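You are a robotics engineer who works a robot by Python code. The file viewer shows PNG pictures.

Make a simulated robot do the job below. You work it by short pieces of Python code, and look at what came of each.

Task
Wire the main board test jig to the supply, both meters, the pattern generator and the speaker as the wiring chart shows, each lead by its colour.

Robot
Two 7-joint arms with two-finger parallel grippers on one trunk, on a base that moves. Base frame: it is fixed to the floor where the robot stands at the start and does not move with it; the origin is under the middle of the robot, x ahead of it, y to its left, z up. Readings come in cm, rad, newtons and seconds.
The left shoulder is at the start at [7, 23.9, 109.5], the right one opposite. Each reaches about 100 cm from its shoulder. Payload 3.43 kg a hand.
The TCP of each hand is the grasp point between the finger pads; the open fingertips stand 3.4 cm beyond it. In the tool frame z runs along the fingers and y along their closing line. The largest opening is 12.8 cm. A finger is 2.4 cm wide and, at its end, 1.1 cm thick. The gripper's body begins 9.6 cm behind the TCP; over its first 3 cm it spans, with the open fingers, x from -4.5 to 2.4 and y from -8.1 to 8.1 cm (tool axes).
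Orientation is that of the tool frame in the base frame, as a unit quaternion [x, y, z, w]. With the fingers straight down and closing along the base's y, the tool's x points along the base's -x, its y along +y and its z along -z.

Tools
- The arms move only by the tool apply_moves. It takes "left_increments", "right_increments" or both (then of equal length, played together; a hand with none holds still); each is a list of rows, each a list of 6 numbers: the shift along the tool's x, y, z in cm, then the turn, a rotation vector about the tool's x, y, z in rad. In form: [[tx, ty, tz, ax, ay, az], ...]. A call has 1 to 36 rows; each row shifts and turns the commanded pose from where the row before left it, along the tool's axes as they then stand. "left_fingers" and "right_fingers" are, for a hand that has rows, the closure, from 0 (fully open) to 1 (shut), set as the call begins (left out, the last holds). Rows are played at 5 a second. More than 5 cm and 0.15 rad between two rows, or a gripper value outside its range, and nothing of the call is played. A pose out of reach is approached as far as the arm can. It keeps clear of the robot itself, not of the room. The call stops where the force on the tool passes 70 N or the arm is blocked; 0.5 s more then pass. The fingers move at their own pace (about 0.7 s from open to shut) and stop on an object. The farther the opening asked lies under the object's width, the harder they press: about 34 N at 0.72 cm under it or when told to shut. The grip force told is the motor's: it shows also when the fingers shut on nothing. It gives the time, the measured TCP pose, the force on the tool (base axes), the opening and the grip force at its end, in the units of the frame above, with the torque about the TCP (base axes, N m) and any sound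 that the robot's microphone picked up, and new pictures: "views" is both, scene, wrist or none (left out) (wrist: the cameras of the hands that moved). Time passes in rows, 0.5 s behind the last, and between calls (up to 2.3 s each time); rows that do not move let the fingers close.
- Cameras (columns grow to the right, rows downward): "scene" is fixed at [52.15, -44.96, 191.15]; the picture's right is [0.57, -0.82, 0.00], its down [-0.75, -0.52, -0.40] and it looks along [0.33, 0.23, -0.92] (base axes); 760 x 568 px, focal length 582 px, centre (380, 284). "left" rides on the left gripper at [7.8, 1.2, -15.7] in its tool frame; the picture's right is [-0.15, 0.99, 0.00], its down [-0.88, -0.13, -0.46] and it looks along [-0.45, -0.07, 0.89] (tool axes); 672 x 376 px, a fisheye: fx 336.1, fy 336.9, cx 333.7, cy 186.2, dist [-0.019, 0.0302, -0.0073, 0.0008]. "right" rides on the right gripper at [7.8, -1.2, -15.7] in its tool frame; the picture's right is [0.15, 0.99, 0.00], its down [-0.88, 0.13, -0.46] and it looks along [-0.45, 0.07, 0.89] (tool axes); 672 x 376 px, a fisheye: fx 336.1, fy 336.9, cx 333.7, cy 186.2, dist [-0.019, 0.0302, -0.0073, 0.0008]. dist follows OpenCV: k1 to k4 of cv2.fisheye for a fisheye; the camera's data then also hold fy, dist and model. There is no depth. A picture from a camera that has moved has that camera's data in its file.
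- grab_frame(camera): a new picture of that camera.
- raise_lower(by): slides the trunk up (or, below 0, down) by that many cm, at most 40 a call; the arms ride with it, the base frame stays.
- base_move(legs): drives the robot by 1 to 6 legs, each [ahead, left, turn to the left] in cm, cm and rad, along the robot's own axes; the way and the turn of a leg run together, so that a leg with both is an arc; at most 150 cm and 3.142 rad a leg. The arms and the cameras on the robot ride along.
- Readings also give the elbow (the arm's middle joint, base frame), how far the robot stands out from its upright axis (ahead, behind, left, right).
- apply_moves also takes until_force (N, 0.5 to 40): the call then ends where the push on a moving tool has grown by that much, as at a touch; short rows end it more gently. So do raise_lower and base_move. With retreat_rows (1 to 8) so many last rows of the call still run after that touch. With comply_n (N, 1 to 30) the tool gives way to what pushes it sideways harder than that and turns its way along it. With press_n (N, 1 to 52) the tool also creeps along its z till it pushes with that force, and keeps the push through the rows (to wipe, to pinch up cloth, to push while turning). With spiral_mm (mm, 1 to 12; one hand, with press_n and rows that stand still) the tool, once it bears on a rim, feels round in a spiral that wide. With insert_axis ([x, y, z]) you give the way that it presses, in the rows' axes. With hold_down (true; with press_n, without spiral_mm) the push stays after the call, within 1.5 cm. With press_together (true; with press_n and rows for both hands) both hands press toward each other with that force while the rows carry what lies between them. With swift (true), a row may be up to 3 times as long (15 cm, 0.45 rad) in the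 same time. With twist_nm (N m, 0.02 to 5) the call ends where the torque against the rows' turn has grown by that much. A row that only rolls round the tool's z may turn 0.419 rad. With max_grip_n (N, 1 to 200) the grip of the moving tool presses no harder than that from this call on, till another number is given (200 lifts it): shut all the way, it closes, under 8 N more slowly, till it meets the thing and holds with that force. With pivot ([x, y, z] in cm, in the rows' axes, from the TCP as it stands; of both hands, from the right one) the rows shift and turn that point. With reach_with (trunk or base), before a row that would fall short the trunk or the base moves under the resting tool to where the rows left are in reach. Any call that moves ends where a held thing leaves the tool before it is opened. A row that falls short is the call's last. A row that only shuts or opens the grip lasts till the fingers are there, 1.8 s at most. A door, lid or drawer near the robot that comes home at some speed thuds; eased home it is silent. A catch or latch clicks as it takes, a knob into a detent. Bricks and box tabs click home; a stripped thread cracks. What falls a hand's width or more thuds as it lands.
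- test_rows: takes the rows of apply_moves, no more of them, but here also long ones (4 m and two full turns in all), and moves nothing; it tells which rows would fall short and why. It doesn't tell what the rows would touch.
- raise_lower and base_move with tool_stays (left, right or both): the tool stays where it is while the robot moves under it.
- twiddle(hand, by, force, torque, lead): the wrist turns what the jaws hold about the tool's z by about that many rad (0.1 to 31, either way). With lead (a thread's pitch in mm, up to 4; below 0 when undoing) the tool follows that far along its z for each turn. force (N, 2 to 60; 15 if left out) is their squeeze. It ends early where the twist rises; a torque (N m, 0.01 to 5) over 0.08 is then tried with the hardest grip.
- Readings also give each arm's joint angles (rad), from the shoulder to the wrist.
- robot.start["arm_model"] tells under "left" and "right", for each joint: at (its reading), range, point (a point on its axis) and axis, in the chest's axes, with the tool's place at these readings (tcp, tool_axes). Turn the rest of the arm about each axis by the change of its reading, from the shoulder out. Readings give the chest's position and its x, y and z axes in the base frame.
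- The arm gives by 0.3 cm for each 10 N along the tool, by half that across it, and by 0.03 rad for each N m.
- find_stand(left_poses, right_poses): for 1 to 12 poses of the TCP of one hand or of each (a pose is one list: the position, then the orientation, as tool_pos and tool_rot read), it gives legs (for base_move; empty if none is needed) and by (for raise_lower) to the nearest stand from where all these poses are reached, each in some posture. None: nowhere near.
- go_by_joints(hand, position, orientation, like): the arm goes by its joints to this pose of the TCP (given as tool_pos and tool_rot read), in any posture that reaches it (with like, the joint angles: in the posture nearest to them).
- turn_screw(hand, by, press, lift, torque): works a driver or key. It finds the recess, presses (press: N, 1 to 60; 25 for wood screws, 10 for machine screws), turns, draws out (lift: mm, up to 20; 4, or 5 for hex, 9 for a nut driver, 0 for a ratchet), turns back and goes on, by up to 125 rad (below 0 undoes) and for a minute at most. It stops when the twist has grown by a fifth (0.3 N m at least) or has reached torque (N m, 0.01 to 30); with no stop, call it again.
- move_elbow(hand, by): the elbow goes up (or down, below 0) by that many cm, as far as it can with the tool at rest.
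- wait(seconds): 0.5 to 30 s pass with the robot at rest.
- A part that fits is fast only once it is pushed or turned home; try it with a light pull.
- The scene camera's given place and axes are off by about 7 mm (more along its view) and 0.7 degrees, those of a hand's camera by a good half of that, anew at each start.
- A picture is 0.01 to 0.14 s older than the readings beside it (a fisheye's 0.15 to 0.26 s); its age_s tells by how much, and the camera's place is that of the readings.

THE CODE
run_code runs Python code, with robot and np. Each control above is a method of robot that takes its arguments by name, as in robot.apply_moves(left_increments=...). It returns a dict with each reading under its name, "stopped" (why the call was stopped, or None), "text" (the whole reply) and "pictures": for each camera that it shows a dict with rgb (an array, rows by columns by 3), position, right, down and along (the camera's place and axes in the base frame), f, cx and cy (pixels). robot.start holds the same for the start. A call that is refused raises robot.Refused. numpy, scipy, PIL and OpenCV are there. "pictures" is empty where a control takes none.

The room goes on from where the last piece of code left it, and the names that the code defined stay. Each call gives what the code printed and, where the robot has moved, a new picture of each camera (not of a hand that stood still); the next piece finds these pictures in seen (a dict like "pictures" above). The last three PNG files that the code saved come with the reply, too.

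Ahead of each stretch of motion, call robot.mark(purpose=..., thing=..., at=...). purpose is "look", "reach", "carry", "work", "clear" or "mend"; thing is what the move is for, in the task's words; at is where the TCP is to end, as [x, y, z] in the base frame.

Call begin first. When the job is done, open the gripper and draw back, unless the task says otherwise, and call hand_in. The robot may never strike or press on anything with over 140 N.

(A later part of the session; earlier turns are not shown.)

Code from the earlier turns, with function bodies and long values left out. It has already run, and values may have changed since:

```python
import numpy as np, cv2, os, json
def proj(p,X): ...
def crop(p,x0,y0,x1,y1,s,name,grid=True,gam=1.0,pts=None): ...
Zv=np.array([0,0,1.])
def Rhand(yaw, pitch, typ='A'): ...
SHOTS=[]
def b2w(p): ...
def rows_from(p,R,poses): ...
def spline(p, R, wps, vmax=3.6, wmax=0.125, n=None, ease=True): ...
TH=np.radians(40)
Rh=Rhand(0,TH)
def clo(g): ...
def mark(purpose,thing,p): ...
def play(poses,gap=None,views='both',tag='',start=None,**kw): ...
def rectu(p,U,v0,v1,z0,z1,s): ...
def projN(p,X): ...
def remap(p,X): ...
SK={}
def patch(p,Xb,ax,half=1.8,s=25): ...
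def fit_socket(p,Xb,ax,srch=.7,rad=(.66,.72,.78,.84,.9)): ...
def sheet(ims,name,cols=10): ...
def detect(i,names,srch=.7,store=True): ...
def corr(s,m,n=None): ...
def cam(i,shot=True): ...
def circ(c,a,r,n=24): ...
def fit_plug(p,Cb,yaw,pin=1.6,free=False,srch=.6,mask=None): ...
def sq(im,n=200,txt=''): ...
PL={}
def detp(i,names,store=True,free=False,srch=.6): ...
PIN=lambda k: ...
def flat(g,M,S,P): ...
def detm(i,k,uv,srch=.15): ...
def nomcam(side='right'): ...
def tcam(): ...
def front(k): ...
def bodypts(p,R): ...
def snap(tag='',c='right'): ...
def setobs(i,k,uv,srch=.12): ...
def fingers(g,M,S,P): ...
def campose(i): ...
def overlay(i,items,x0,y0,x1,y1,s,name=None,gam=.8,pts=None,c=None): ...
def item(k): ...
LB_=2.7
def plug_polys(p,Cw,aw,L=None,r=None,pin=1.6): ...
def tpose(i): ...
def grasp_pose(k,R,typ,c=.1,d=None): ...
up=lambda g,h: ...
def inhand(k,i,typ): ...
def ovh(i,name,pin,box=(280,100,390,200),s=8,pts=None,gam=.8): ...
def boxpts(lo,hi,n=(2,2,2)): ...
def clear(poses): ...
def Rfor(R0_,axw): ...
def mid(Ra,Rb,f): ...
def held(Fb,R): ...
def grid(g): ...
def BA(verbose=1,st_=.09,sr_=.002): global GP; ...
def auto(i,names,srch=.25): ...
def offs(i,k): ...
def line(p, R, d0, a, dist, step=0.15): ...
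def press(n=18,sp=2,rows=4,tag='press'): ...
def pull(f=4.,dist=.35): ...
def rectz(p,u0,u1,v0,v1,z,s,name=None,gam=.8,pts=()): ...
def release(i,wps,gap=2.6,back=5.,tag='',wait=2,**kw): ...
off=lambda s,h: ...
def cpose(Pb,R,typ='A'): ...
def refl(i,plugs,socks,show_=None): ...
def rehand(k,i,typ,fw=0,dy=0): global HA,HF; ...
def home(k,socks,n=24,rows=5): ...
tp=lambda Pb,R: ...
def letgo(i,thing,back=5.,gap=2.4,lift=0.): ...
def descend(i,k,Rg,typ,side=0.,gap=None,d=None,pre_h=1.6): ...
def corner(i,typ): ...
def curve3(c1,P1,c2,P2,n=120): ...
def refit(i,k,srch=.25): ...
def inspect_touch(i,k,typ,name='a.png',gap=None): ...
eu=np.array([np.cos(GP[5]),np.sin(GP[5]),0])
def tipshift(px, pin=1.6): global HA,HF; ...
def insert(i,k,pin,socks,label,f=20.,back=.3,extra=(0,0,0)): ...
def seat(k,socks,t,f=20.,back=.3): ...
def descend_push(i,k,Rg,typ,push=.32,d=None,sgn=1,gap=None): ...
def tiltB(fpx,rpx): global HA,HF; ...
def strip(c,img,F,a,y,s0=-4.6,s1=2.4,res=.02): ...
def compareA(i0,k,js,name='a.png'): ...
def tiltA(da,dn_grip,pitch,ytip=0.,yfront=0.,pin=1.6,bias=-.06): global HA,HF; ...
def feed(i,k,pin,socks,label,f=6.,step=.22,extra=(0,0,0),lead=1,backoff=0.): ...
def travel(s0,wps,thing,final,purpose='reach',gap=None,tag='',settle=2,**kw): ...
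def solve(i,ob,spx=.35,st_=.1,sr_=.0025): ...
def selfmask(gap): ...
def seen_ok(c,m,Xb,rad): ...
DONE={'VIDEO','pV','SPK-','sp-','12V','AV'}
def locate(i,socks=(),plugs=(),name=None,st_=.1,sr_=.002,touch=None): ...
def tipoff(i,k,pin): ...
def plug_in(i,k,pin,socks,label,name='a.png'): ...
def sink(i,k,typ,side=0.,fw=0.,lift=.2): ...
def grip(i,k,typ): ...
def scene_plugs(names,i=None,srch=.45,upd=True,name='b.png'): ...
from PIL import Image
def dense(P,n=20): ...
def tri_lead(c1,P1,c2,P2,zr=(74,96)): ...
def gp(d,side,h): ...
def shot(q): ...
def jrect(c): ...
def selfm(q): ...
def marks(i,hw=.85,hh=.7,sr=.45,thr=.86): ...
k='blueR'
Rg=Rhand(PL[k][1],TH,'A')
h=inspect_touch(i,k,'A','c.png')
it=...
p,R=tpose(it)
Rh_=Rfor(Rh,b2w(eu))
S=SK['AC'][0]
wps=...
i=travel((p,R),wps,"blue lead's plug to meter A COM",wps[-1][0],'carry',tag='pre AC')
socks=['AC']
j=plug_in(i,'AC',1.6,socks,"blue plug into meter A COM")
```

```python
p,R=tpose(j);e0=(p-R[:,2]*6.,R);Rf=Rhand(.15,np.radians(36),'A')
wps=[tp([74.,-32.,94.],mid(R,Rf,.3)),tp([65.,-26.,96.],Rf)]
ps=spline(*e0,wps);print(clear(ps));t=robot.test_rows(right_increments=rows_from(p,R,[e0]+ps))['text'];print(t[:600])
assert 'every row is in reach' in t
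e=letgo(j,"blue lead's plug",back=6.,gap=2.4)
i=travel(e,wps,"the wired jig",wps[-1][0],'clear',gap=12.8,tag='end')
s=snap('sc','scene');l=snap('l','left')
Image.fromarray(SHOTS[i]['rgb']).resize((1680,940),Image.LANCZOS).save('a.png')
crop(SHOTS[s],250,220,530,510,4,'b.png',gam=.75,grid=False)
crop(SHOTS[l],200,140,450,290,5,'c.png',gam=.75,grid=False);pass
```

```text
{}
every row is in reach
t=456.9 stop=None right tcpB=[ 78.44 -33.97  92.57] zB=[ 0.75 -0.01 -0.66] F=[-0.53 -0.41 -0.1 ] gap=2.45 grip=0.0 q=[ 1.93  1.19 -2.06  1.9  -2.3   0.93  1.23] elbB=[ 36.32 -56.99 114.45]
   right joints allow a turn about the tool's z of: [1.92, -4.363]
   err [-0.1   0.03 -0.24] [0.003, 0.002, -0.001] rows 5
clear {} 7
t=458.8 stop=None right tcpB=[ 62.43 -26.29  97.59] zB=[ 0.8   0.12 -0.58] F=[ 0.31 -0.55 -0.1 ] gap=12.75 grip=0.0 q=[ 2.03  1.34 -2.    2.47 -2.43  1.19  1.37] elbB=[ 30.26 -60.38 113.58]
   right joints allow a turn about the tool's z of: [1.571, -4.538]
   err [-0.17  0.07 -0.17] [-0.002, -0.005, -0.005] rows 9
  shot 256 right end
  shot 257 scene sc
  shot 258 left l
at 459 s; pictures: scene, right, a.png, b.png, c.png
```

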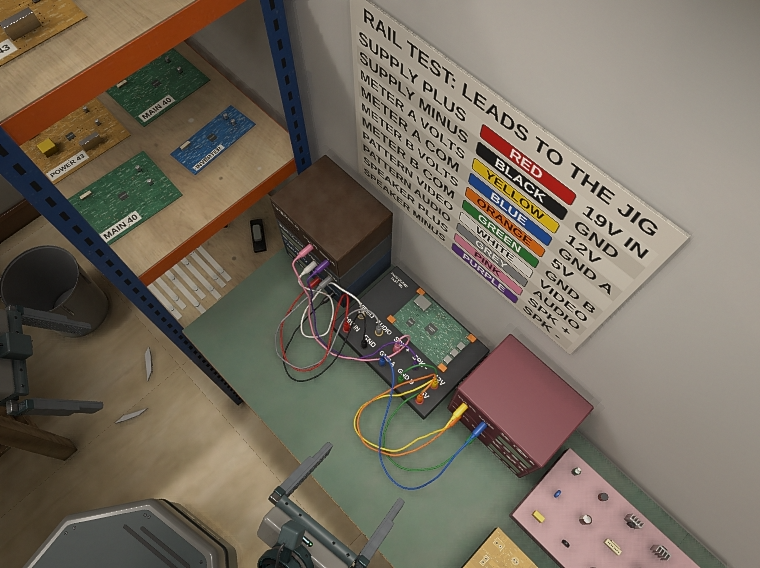

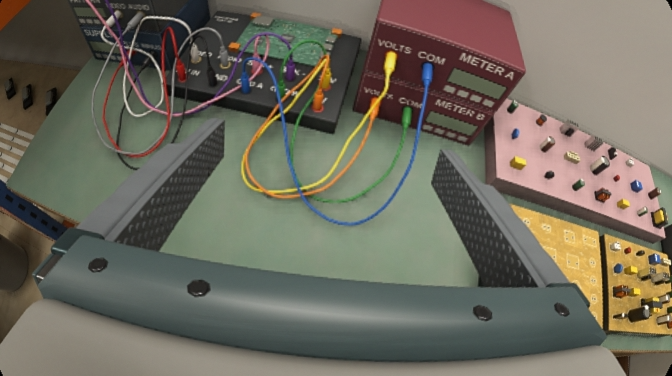

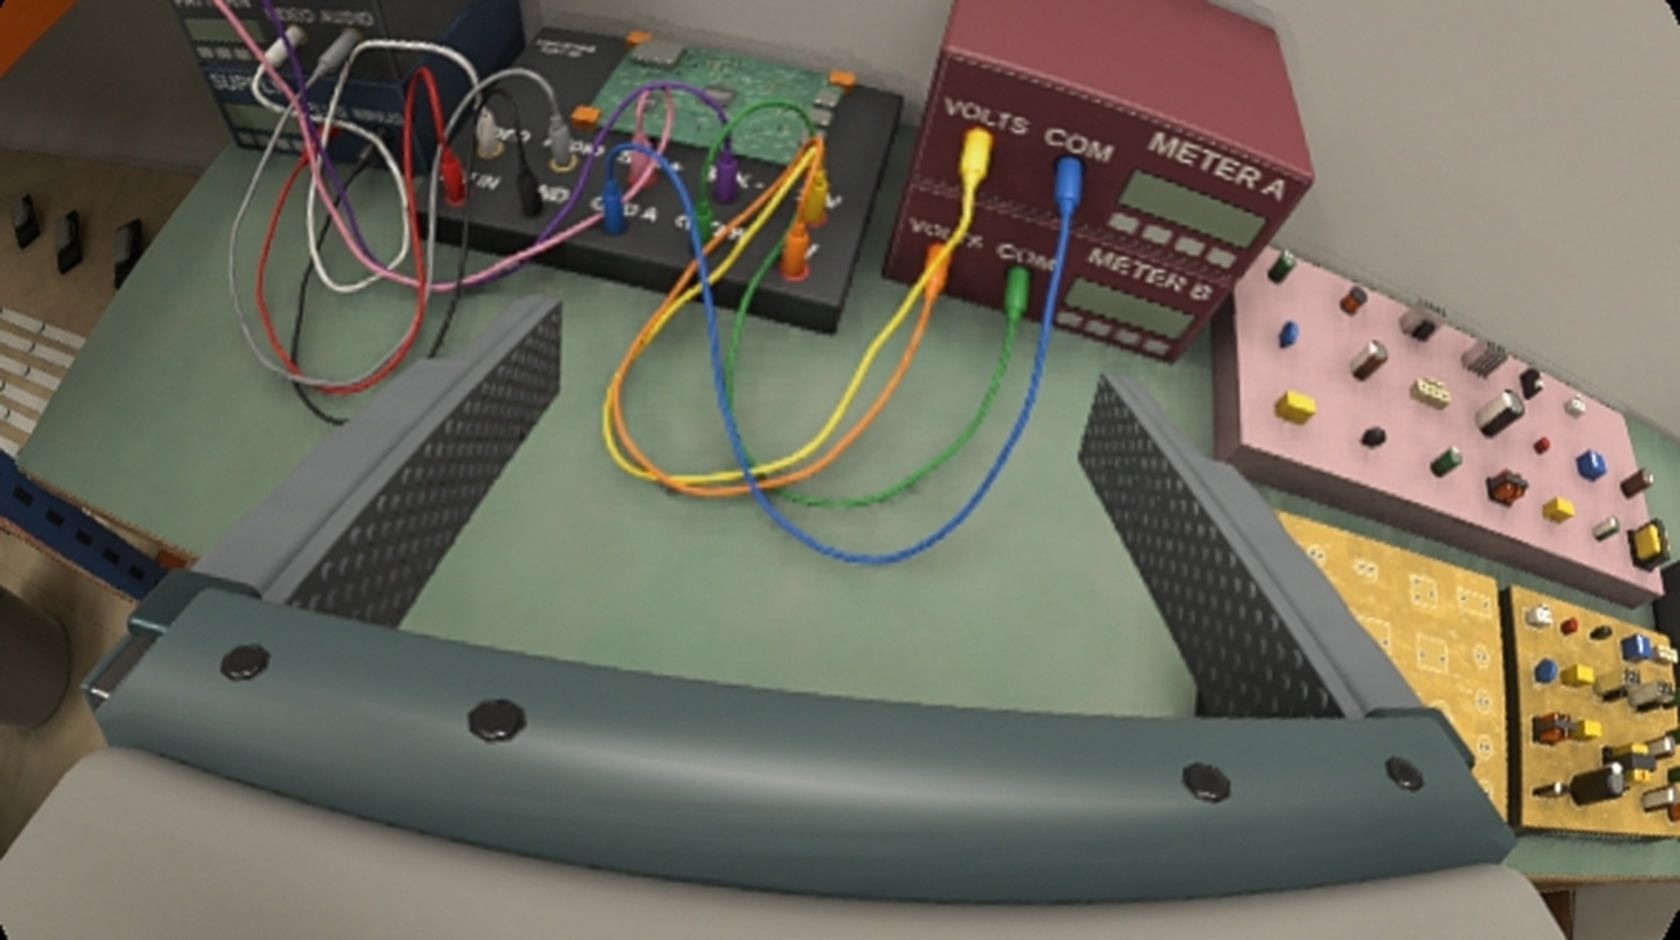

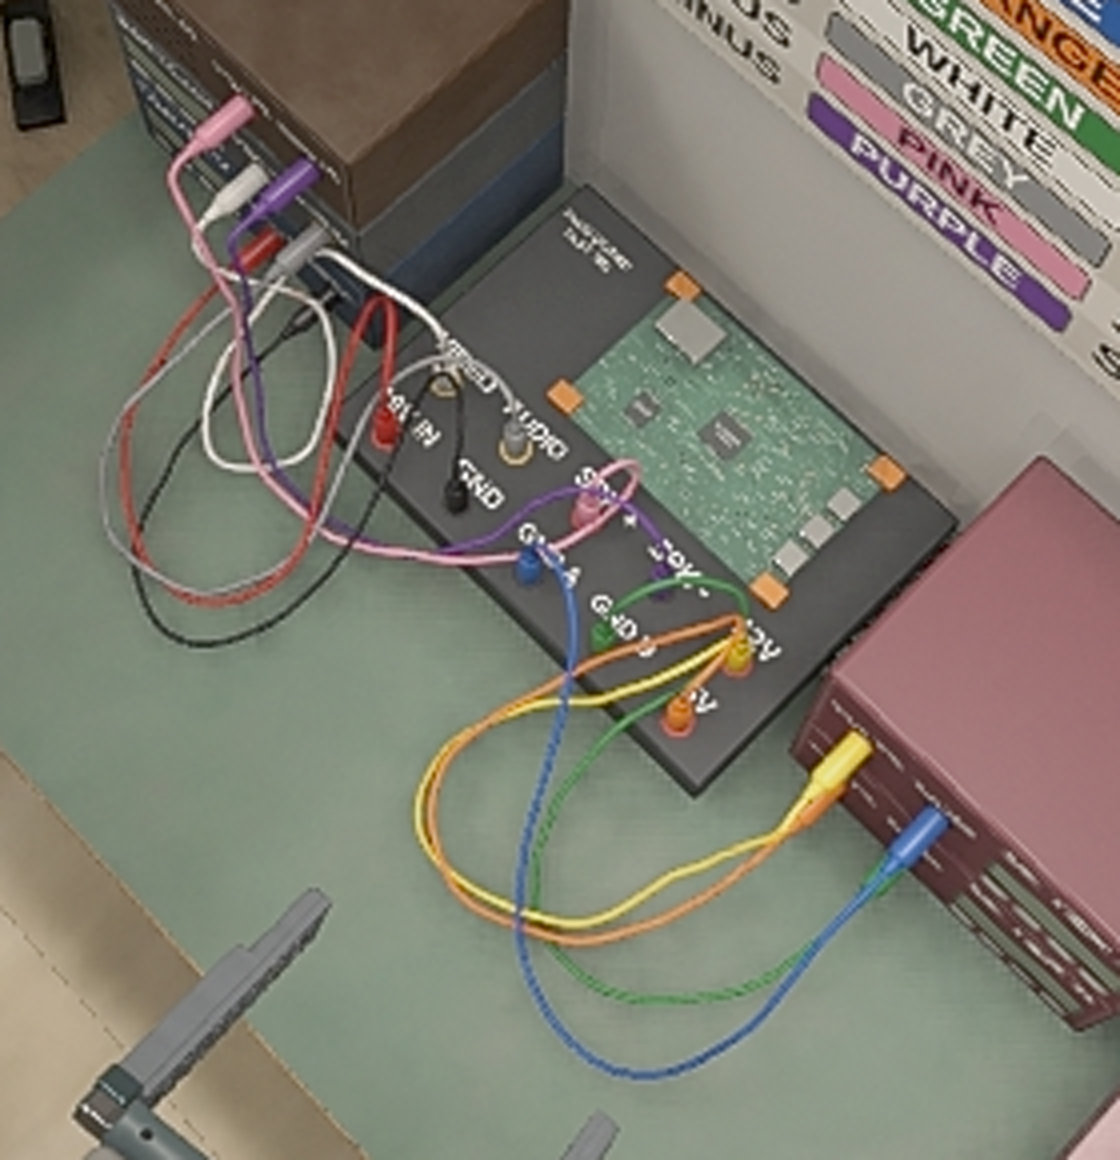

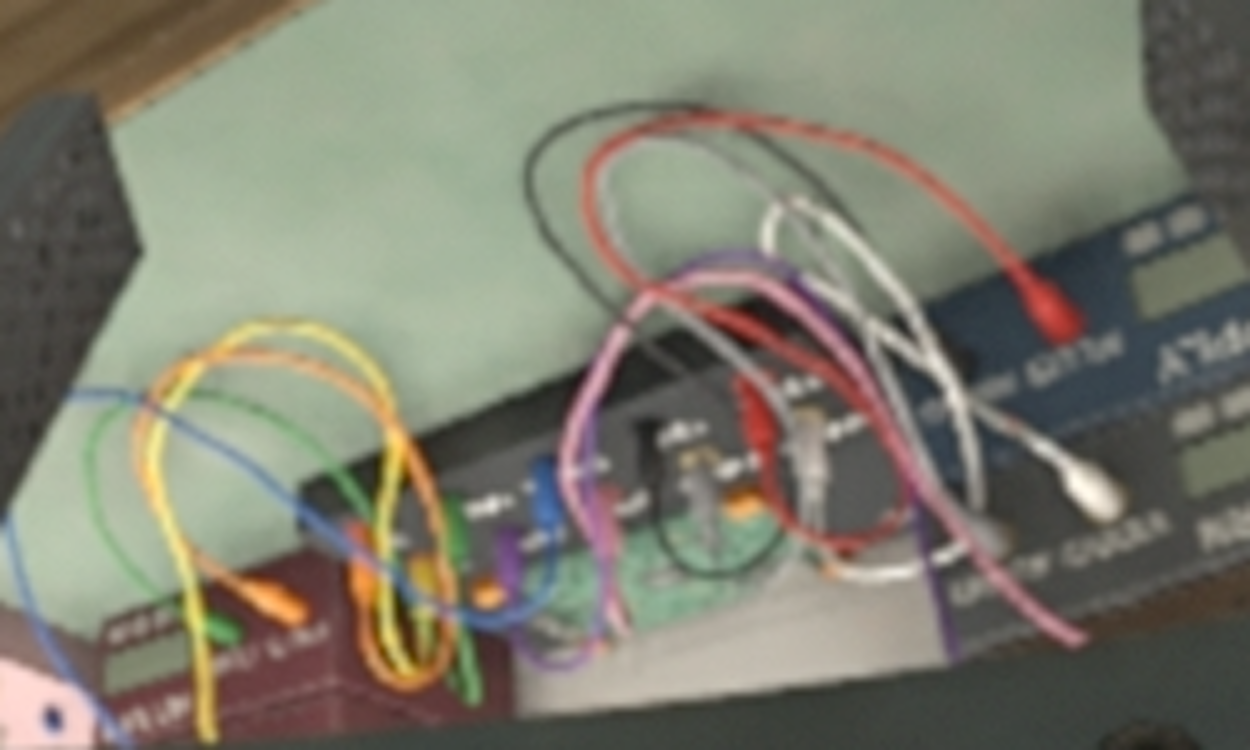

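```python
locate(i,[])
def seated(k):
    S=SK[k][0];a=eu if SK[k][1]==0 else np.array([0,0,-1.]);return (b2w(S-a*LB_/2),b2w(a),0.02)
def tile(q,k,w):
    c=cam(q);u,v=proj(c,seated(k)[0]);x0=int(np.clip(u-w,0,SHOTS[q]['rgb'].shape[1]-2*w));y0=int(np.clip(v-w,0,SHOTS[q]['rgb'].shape[0]-2*w))
    overlay(q,[seated(k)],x0,y0,x0+2*w,y0+2*w,int(240/(2*w)),'t.png',gam=.65);a=np.array(Image.open('t.png').convert('RGB').resize((240,240)));cv2.putText(a,k,(150,232),0,.7,(255,255,255),2);return a
ks=['19V','GND','GNDA','GNDB','5V','VIDEO','AUDIO','SPK+','SPK-','12V']
T=[tile(i,k,20) for k in ks]+[tile(i,k,20) for k in['AV','AC','BV','BC','pA']]+[tile(s,k,15) for k in['sp+','sp-','pV','su+','su-']]
Image.fromarray(np.vstack([np.hstack(T[a:a+5]) for a in range(0,20,5)])).save('a.png')
H_=cv2.getPerspectiveTransform(np.float32([[349,-8],[690,237],[571,353],[353,160]]),np.float32([[0,0],[1100,0],[1100,700],[0,700]]))
Image.fromarray(cv2.warpPerspective(SHOTS[s]['rgb'],H_,(1100,700),flags=cv2.INTER_CUBIC)).save('b.png')
s0=min(q for q,x in enumerate(SHOTS) if x['cam']=='scene')
Image.fromarray(np.hstack([SHOTS[s0]['rgb'],SHOTS[s]['rgb']])).save('c.png')
```

```text
loc 256 4 rms 0.17 [ 0.09 -0.03  0.04] {}
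at 459 s; pictures: a.png, b.png, c.png
```

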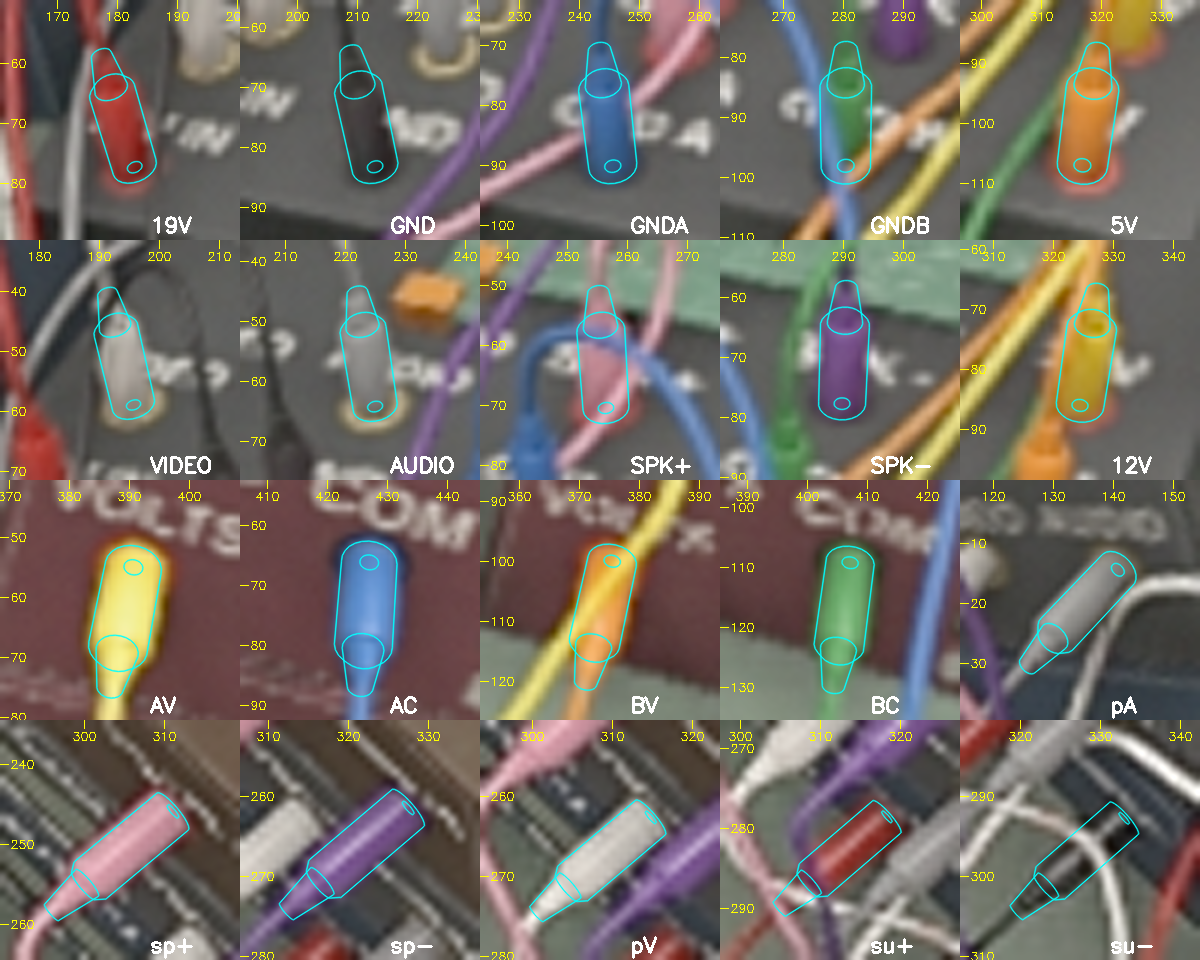

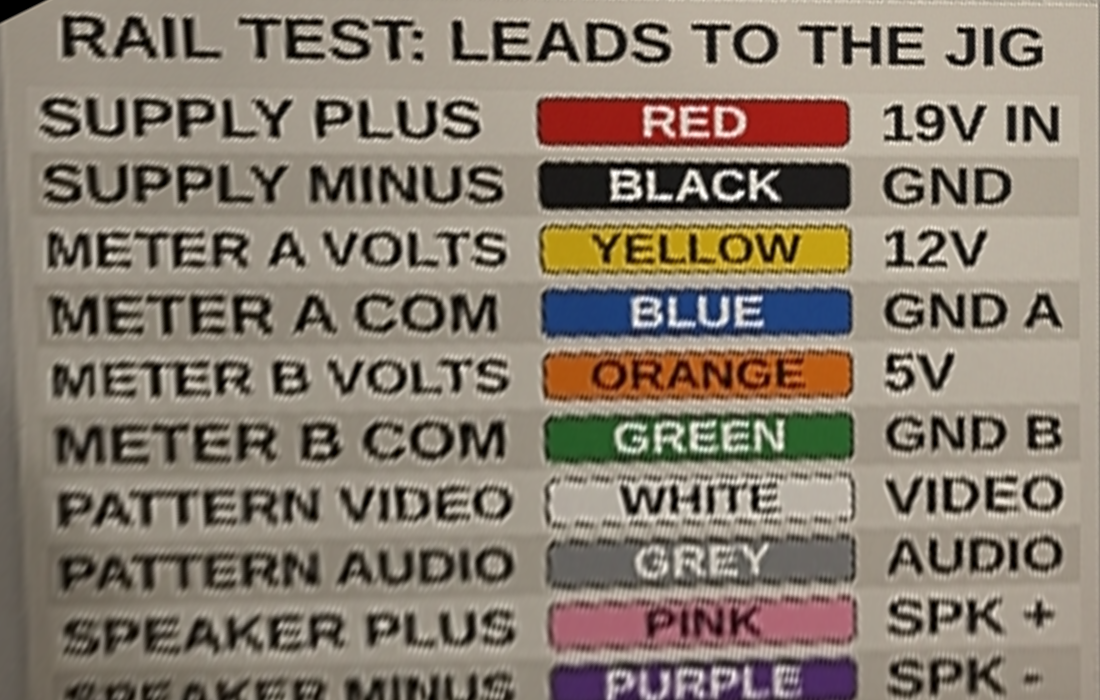

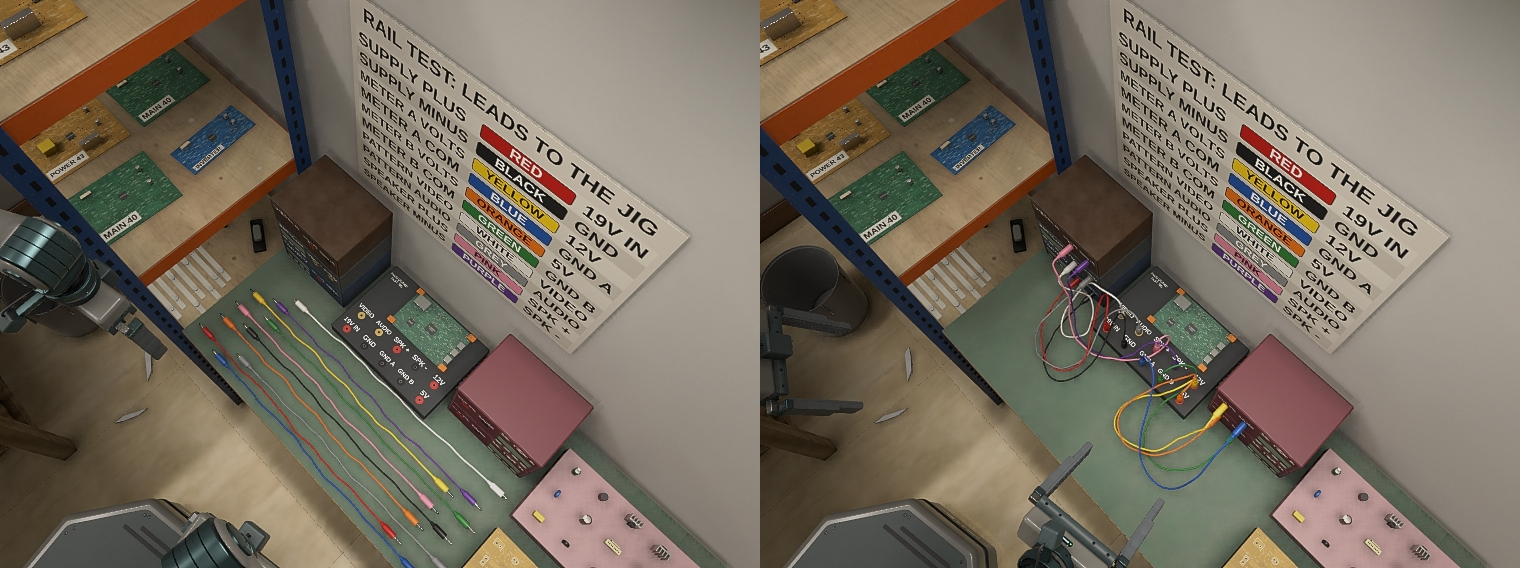

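Request:
hand_in()

```text
Handed in.
```

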